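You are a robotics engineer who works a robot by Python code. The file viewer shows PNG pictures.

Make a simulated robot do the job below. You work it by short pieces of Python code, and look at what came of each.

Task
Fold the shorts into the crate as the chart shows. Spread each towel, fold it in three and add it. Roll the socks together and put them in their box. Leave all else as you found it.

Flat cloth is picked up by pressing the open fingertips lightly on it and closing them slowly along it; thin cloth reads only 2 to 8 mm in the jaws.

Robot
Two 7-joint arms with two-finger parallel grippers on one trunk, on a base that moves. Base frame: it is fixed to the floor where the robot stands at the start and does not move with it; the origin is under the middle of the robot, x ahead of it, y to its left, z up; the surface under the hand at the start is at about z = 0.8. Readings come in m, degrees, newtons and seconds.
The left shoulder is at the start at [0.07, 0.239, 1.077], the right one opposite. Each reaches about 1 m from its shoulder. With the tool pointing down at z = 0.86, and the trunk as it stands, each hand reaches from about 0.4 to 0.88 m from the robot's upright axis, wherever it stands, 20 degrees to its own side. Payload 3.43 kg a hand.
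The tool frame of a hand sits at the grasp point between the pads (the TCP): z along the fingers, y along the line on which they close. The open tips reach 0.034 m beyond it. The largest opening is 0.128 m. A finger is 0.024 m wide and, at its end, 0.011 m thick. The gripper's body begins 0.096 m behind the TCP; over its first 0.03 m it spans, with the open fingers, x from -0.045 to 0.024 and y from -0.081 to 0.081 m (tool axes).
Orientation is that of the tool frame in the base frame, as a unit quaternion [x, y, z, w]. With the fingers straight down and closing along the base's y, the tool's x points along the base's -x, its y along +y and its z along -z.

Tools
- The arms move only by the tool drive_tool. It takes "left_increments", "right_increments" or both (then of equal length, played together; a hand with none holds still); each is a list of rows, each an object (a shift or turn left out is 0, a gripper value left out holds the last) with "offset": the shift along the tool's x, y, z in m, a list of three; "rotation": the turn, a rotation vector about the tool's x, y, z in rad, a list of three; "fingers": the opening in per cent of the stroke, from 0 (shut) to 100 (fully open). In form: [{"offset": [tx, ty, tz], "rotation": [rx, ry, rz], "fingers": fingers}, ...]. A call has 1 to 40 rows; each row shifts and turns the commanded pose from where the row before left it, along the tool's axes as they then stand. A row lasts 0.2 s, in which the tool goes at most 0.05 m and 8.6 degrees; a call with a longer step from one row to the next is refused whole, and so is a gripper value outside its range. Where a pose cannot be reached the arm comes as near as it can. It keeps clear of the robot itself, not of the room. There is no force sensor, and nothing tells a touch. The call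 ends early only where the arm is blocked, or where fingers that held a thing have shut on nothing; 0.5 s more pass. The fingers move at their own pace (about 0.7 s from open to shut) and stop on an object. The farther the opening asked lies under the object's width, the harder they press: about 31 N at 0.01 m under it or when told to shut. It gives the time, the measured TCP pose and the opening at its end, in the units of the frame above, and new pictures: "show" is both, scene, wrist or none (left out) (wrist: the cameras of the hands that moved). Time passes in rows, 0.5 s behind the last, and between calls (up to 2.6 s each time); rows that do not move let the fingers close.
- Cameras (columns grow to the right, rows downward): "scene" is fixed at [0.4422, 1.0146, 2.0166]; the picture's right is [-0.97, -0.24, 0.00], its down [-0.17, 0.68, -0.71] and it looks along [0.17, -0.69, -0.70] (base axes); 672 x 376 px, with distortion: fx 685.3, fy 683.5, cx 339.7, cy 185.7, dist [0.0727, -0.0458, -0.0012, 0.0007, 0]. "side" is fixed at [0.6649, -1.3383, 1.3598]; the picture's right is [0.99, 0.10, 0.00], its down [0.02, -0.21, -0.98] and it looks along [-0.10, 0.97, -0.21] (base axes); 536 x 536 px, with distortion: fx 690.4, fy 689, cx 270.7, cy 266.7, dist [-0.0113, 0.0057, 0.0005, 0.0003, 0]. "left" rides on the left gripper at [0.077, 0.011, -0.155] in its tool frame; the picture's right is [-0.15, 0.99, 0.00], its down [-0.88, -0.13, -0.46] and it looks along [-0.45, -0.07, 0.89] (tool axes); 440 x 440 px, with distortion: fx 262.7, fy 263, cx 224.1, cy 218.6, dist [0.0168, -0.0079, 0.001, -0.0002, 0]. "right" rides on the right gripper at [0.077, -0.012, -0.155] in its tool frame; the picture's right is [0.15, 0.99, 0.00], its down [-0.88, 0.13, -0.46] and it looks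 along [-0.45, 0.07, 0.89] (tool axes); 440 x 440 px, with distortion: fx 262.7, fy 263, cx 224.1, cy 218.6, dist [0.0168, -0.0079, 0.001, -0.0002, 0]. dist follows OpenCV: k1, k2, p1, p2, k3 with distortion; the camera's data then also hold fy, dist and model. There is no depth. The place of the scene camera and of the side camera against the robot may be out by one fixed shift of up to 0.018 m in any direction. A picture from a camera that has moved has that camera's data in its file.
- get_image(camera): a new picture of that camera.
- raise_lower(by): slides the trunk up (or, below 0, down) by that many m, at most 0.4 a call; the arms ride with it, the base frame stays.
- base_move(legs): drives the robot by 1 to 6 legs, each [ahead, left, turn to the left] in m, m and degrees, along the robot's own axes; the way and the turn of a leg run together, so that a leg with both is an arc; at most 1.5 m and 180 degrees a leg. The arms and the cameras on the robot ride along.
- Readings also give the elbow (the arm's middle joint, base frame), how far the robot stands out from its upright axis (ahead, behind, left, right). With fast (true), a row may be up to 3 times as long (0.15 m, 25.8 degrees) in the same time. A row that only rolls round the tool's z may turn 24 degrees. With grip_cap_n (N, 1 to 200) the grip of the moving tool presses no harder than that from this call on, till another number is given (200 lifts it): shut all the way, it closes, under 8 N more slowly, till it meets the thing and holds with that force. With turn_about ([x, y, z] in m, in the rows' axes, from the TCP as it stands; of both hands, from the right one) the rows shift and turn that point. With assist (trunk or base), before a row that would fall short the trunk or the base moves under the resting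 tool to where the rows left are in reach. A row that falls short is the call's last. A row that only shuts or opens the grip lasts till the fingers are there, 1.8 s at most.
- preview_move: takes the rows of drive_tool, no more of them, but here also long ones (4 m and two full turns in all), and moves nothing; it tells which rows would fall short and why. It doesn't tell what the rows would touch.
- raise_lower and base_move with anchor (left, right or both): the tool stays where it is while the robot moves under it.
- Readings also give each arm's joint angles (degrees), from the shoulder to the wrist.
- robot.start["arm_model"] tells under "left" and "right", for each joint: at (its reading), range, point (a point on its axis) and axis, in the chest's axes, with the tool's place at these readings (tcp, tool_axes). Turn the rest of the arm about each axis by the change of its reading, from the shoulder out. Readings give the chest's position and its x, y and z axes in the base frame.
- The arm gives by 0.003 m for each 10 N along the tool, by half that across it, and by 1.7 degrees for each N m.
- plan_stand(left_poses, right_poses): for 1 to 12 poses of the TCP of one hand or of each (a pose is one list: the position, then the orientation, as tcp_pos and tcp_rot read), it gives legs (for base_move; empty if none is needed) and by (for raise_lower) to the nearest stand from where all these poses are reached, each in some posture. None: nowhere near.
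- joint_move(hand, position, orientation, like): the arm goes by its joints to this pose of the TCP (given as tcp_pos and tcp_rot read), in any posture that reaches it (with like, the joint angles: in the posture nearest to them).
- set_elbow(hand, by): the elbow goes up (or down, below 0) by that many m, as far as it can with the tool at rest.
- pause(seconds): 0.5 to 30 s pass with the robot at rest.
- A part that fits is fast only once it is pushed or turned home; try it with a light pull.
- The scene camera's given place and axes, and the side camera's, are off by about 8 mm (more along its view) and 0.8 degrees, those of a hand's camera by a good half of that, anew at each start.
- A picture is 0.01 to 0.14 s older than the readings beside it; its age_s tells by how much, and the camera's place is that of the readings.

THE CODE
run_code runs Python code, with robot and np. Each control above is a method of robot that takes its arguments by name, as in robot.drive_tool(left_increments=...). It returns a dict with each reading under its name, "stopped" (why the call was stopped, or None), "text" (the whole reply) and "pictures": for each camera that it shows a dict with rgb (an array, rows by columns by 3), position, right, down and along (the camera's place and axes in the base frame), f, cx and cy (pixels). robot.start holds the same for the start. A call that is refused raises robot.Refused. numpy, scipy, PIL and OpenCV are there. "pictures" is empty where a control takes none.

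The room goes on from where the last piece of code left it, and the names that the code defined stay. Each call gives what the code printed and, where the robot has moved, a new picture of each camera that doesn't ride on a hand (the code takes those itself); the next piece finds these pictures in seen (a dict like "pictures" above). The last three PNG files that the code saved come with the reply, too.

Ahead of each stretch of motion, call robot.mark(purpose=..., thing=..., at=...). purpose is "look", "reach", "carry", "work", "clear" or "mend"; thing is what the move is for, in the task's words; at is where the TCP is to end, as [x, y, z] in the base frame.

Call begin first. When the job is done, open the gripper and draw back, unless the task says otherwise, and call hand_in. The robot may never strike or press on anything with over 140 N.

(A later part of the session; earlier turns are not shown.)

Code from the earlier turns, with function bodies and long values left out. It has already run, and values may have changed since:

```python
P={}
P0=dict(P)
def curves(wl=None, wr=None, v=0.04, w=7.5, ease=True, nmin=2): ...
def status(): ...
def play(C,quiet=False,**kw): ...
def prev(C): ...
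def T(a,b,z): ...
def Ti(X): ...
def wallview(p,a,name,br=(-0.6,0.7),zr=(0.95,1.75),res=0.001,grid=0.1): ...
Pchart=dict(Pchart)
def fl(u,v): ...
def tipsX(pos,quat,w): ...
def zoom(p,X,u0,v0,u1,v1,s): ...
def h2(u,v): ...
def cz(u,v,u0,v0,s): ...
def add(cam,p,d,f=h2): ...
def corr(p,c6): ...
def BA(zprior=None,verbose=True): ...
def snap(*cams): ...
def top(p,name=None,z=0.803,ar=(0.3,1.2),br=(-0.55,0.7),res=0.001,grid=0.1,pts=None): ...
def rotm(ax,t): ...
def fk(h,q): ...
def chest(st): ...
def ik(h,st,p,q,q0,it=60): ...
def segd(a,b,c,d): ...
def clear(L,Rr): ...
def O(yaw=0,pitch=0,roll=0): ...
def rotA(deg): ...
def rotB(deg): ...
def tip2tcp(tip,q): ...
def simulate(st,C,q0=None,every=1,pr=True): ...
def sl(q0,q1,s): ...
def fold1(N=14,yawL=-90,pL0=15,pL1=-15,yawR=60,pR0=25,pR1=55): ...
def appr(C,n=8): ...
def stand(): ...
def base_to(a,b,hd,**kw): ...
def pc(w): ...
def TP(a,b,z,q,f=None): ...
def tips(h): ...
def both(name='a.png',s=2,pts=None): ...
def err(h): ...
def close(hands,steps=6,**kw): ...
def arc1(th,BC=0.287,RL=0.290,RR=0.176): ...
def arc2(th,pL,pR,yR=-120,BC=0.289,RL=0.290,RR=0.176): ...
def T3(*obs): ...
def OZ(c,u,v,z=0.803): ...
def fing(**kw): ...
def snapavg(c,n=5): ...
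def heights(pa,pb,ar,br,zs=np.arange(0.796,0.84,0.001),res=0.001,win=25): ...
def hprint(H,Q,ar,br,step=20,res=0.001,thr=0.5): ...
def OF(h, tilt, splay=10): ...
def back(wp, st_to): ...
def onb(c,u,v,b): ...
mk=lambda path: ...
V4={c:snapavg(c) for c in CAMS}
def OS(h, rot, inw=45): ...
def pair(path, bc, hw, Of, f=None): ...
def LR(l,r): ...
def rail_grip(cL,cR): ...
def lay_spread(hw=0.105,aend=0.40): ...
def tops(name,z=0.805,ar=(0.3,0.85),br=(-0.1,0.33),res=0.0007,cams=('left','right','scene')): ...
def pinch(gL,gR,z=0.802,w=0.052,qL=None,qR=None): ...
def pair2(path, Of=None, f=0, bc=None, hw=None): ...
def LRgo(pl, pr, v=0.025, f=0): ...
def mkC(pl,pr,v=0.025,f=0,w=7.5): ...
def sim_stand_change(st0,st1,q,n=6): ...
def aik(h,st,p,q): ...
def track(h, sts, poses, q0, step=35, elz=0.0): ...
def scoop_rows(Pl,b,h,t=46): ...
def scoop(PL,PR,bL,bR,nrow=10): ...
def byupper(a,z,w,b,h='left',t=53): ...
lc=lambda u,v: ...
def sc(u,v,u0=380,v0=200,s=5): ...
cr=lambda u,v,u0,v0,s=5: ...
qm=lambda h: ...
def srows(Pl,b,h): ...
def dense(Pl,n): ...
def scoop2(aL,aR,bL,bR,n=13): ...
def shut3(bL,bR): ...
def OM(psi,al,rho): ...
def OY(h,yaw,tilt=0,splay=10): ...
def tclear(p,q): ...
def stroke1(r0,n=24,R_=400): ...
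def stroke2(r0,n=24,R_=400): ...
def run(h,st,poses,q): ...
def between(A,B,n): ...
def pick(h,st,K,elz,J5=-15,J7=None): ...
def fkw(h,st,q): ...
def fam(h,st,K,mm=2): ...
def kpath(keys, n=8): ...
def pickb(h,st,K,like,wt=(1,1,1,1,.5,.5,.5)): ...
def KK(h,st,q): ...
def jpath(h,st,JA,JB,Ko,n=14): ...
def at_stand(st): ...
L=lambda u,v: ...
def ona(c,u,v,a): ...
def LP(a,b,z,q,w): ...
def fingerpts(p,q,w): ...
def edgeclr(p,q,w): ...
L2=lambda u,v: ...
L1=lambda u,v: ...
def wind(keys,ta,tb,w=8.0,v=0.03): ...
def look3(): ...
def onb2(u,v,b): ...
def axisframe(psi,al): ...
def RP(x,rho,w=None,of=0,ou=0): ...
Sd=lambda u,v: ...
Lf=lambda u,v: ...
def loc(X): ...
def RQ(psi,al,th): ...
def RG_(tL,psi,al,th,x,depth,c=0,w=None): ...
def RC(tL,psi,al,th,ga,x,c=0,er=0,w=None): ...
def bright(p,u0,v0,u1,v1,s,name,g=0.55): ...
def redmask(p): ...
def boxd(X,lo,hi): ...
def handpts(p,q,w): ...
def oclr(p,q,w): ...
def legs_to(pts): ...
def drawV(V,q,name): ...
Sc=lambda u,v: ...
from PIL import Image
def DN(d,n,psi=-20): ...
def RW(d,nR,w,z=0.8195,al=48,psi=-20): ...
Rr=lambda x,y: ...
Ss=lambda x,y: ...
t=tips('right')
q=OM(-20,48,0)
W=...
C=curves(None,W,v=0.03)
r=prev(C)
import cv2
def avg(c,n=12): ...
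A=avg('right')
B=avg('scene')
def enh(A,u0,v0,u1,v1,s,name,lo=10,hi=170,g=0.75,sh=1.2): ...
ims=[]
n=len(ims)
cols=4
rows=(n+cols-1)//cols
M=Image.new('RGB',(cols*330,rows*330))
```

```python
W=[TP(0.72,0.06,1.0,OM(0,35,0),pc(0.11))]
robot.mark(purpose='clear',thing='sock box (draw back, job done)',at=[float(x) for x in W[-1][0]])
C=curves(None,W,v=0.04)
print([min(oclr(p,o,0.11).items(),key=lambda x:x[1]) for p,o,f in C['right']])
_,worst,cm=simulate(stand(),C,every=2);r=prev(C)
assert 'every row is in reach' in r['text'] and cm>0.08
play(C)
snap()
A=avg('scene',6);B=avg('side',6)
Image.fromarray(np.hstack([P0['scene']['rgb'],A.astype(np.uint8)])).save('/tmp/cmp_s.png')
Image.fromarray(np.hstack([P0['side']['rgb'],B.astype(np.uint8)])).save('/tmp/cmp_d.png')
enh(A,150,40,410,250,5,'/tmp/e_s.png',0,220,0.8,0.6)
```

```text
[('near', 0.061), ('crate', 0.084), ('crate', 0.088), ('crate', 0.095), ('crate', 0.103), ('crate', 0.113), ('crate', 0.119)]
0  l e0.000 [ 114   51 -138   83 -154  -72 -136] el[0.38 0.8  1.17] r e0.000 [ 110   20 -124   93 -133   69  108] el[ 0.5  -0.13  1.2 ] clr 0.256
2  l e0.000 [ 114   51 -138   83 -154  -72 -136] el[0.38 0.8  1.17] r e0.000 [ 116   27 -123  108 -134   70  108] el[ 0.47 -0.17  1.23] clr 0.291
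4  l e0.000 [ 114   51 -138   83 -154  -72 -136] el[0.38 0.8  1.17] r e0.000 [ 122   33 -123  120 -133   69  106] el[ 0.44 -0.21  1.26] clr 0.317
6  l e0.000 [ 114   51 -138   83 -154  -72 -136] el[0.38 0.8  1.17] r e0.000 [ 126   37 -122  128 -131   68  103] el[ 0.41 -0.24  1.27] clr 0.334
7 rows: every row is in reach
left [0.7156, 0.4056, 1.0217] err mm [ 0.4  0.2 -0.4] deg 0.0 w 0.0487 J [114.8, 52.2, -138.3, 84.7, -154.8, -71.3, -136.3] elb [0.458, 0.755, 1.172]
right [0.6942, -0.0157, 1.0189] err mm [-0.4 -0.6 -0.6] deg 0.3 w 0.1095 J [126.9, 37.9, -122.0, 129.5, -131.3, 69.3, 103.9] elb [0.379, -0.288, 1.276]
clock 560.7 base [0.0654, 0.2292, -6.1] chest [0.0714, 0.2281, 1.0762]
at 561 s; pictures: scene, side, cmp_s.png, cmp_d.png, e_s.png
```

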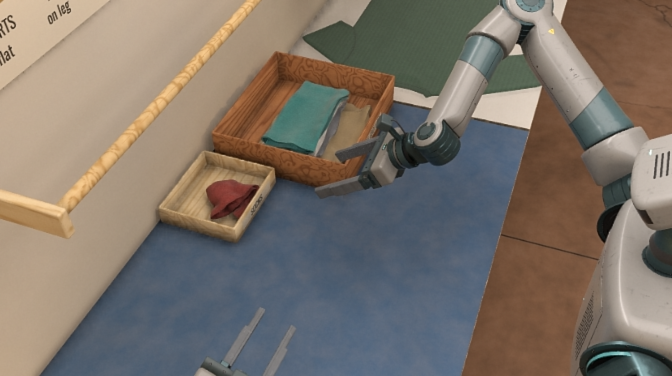

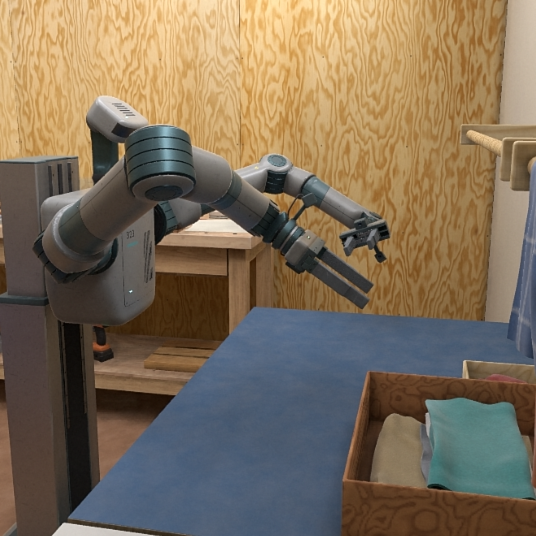

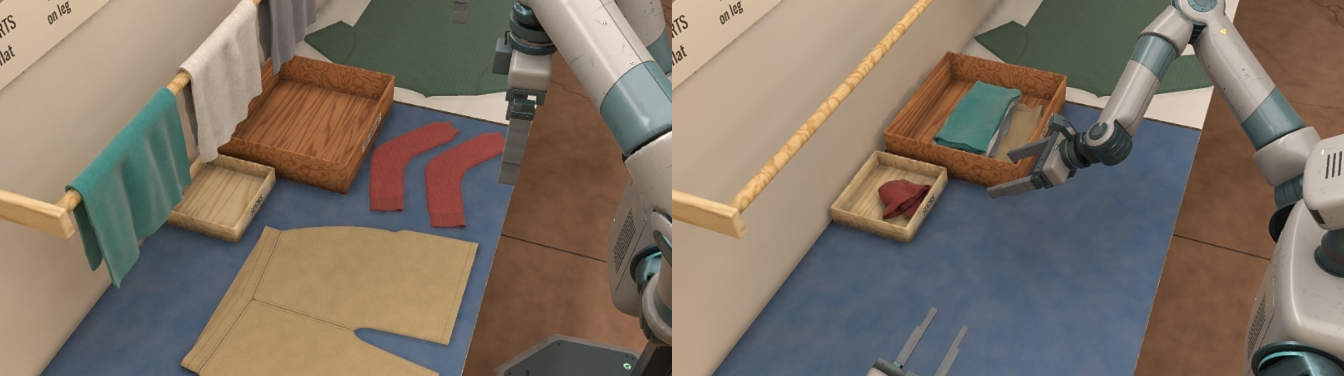

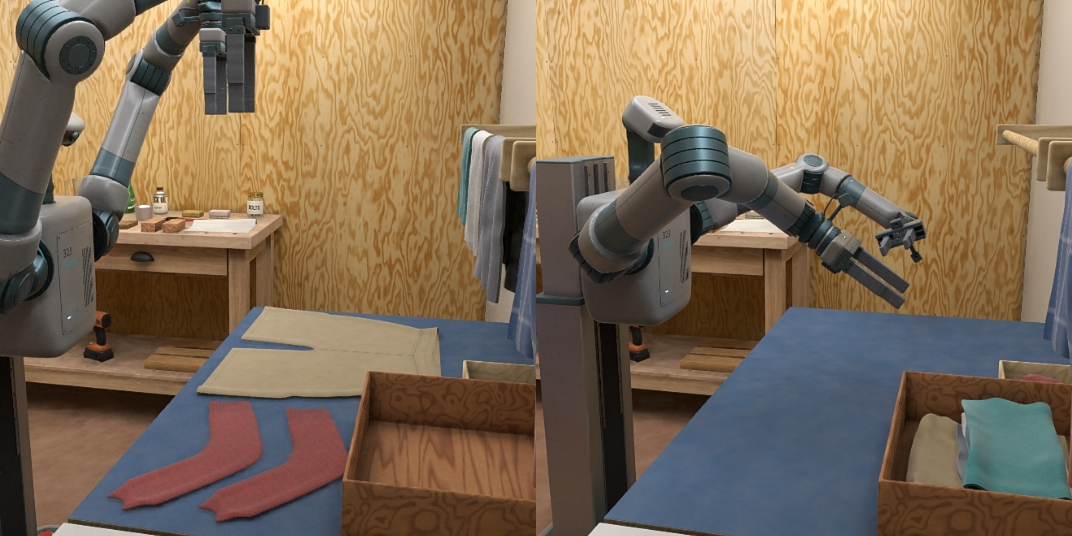

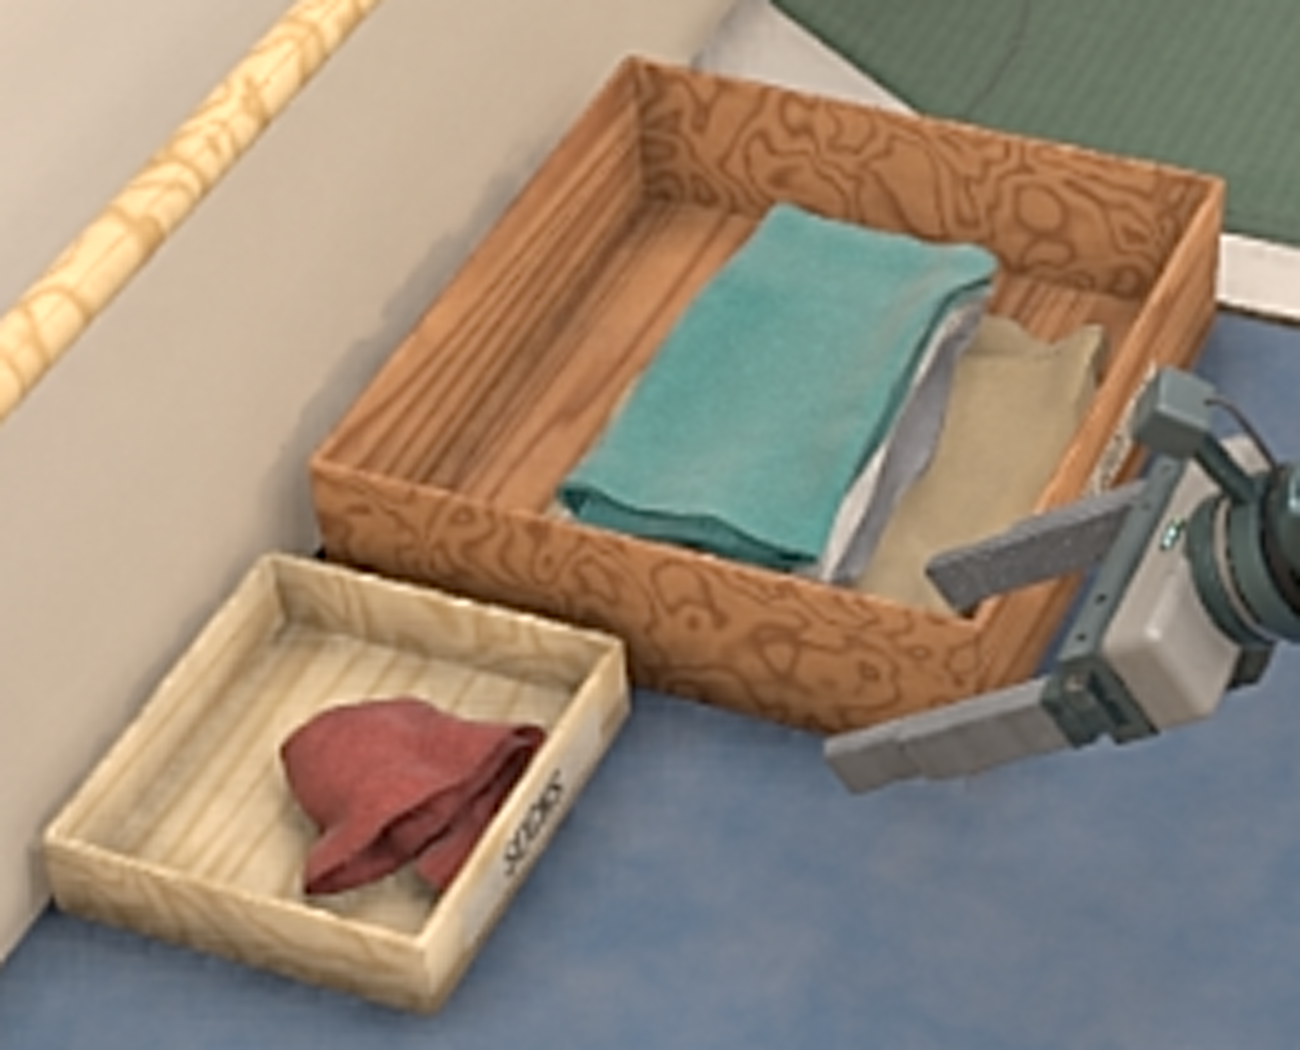

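```python
print(list(Pchart.keys()))
ims=[Pchart] if 'rgb' in Pchart else [Pchart[c] for c in Pchart if c in('left','right')]
for i,p_ in enumerate(ims[:2]):
    im=Image.fromarray(p_['rgb']);im.resize((im.width*3,im.height*3),Image.LANCZOS).save(f'/tmp/ch{i}.png')
snap('right');im=Image.fromarray(P['right']['rgb']);im.resize((1100,1100),Image.LANCZOS).save('/tmp/fin_r.png')
```

```text
['position', 'right', 'down', 'along', 'f', 'cx', 'cy', 'fy', 'dist', 'model', 'age_s', 'rgb']
at 561 s; pictures: ch0.png, fin_r.png
```

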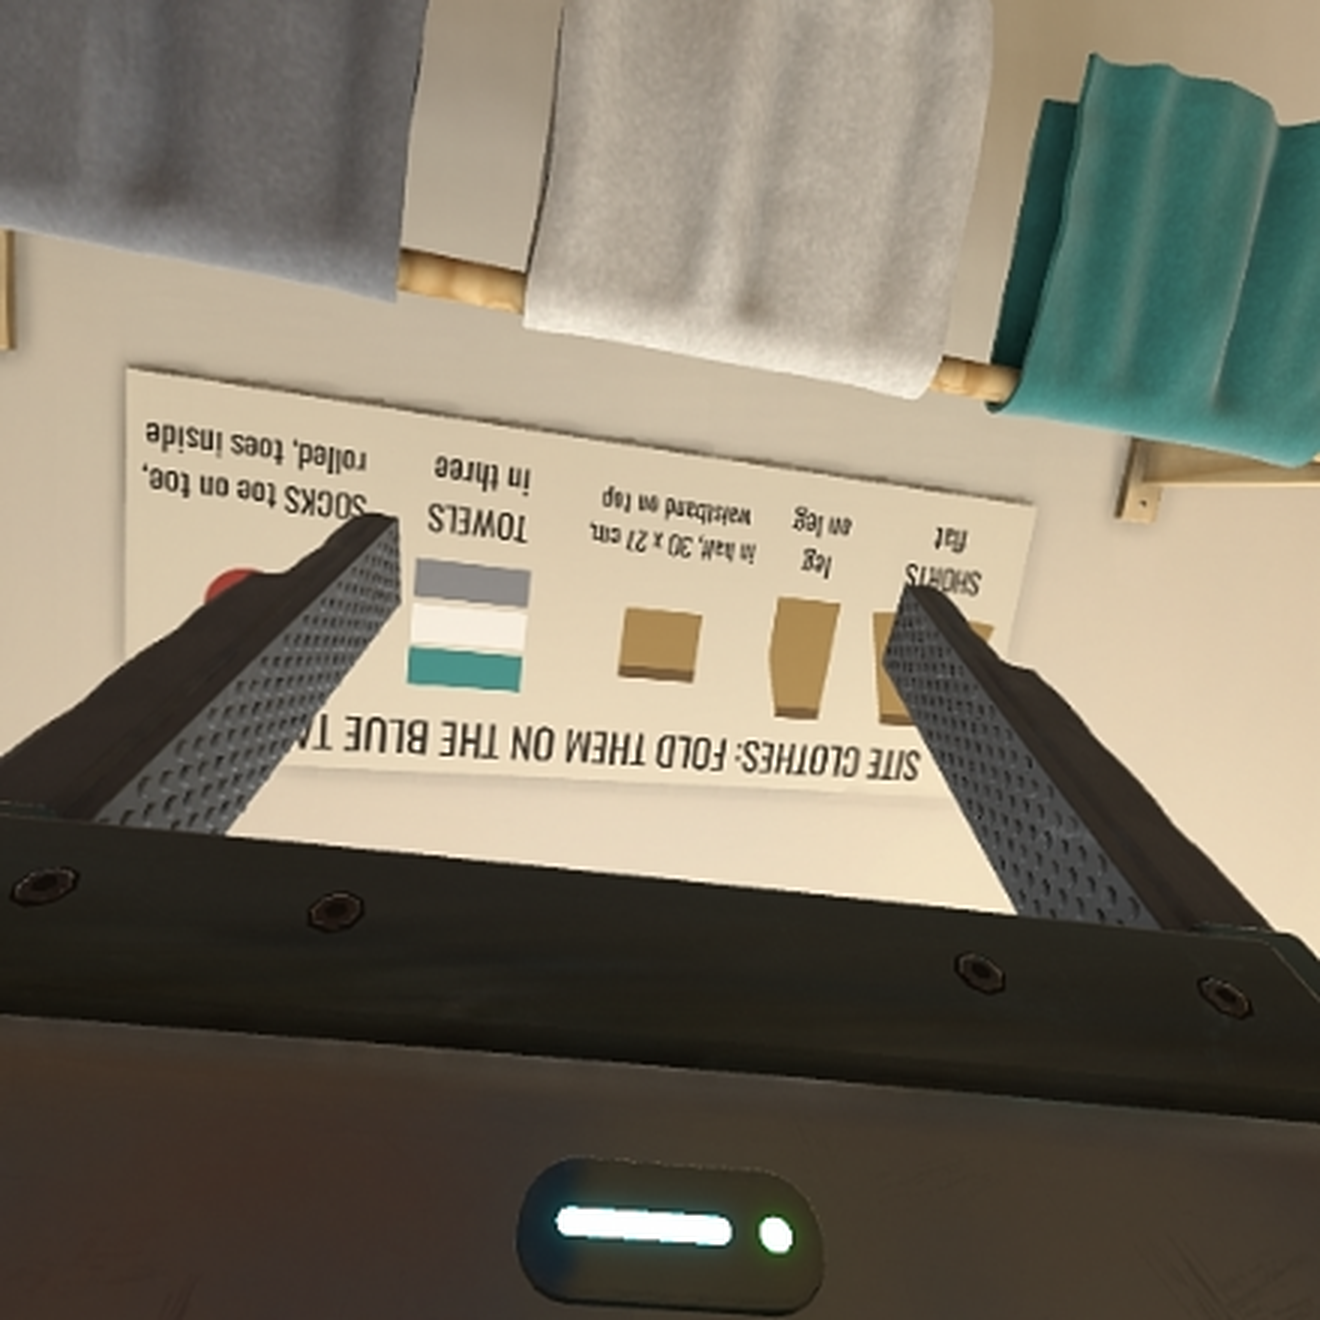

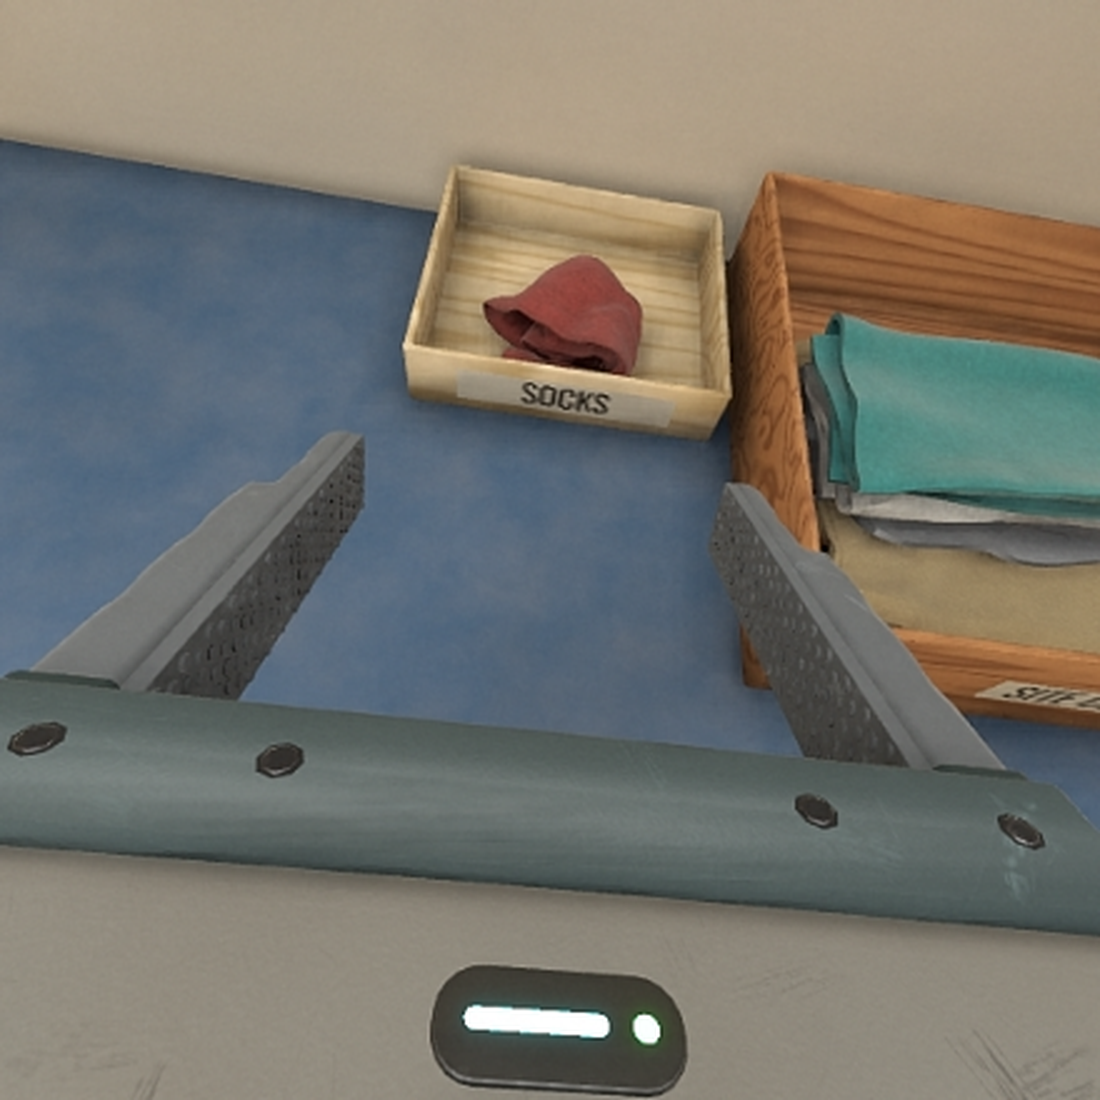

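```python
top(V4['left'],'/tmp/t1.png',z=0.825,ar=(0.68,1.14),br=(-0.52,-0.04),res=0.0006,grid=0.05)
top(V4['right'],'/tmp/t2.png',z=0.825,ar=(0.68,1.14),br=(-0.52,-0.04),res=0.0006,grid=0.05)
top(V4['scene'],'/tmp/t3.png',z=0.825,ar=(0.68,1.14),br=(-0.52,-0.04),res=0.0006,grid=0.05);
```

```text
at 561 s; pictures: t1.png, t2.png, t3.png
```

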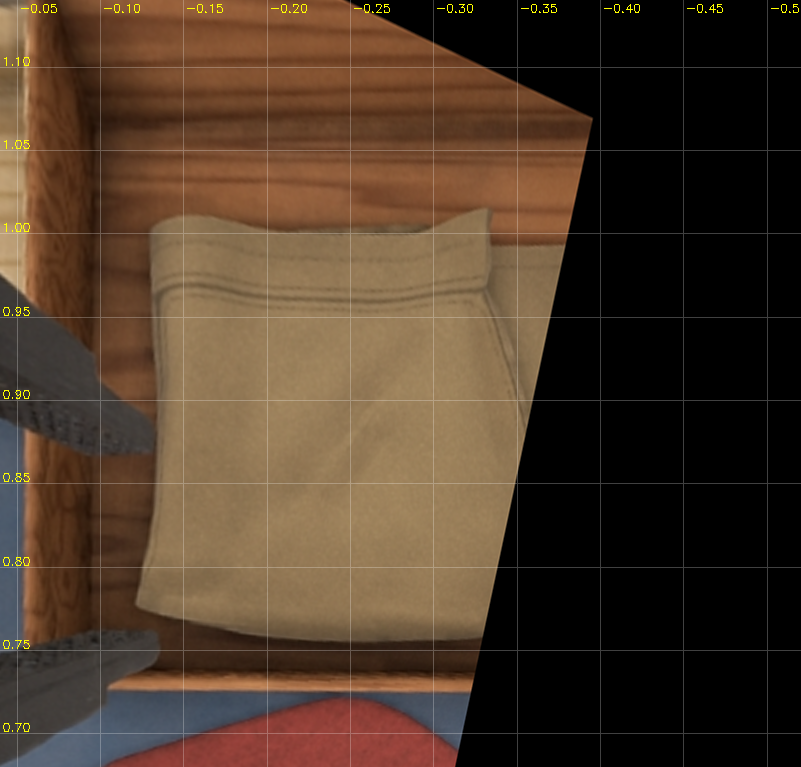

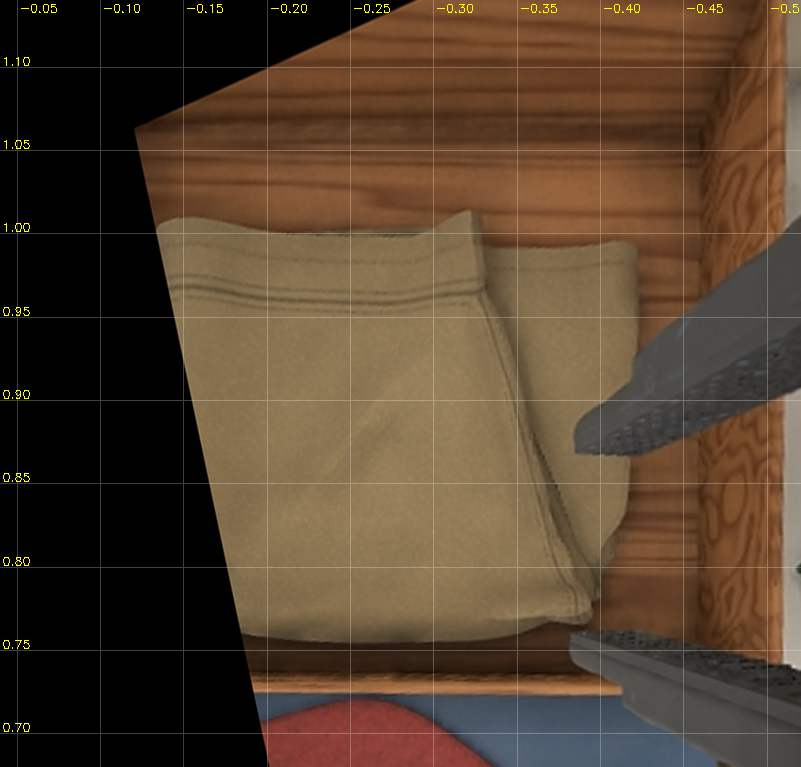

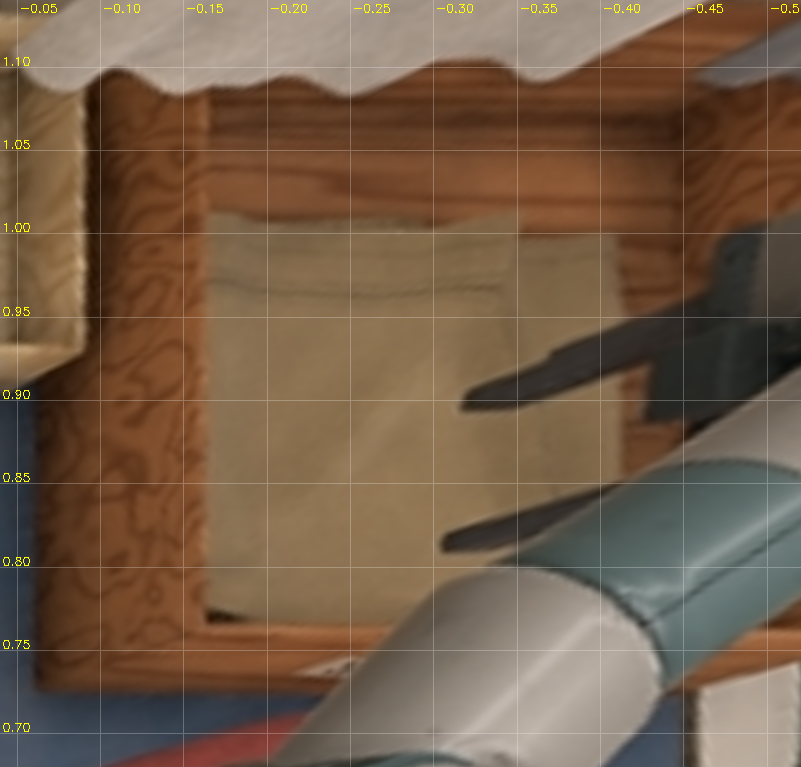

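Request:
hand_in()

```text
Handed in.
```

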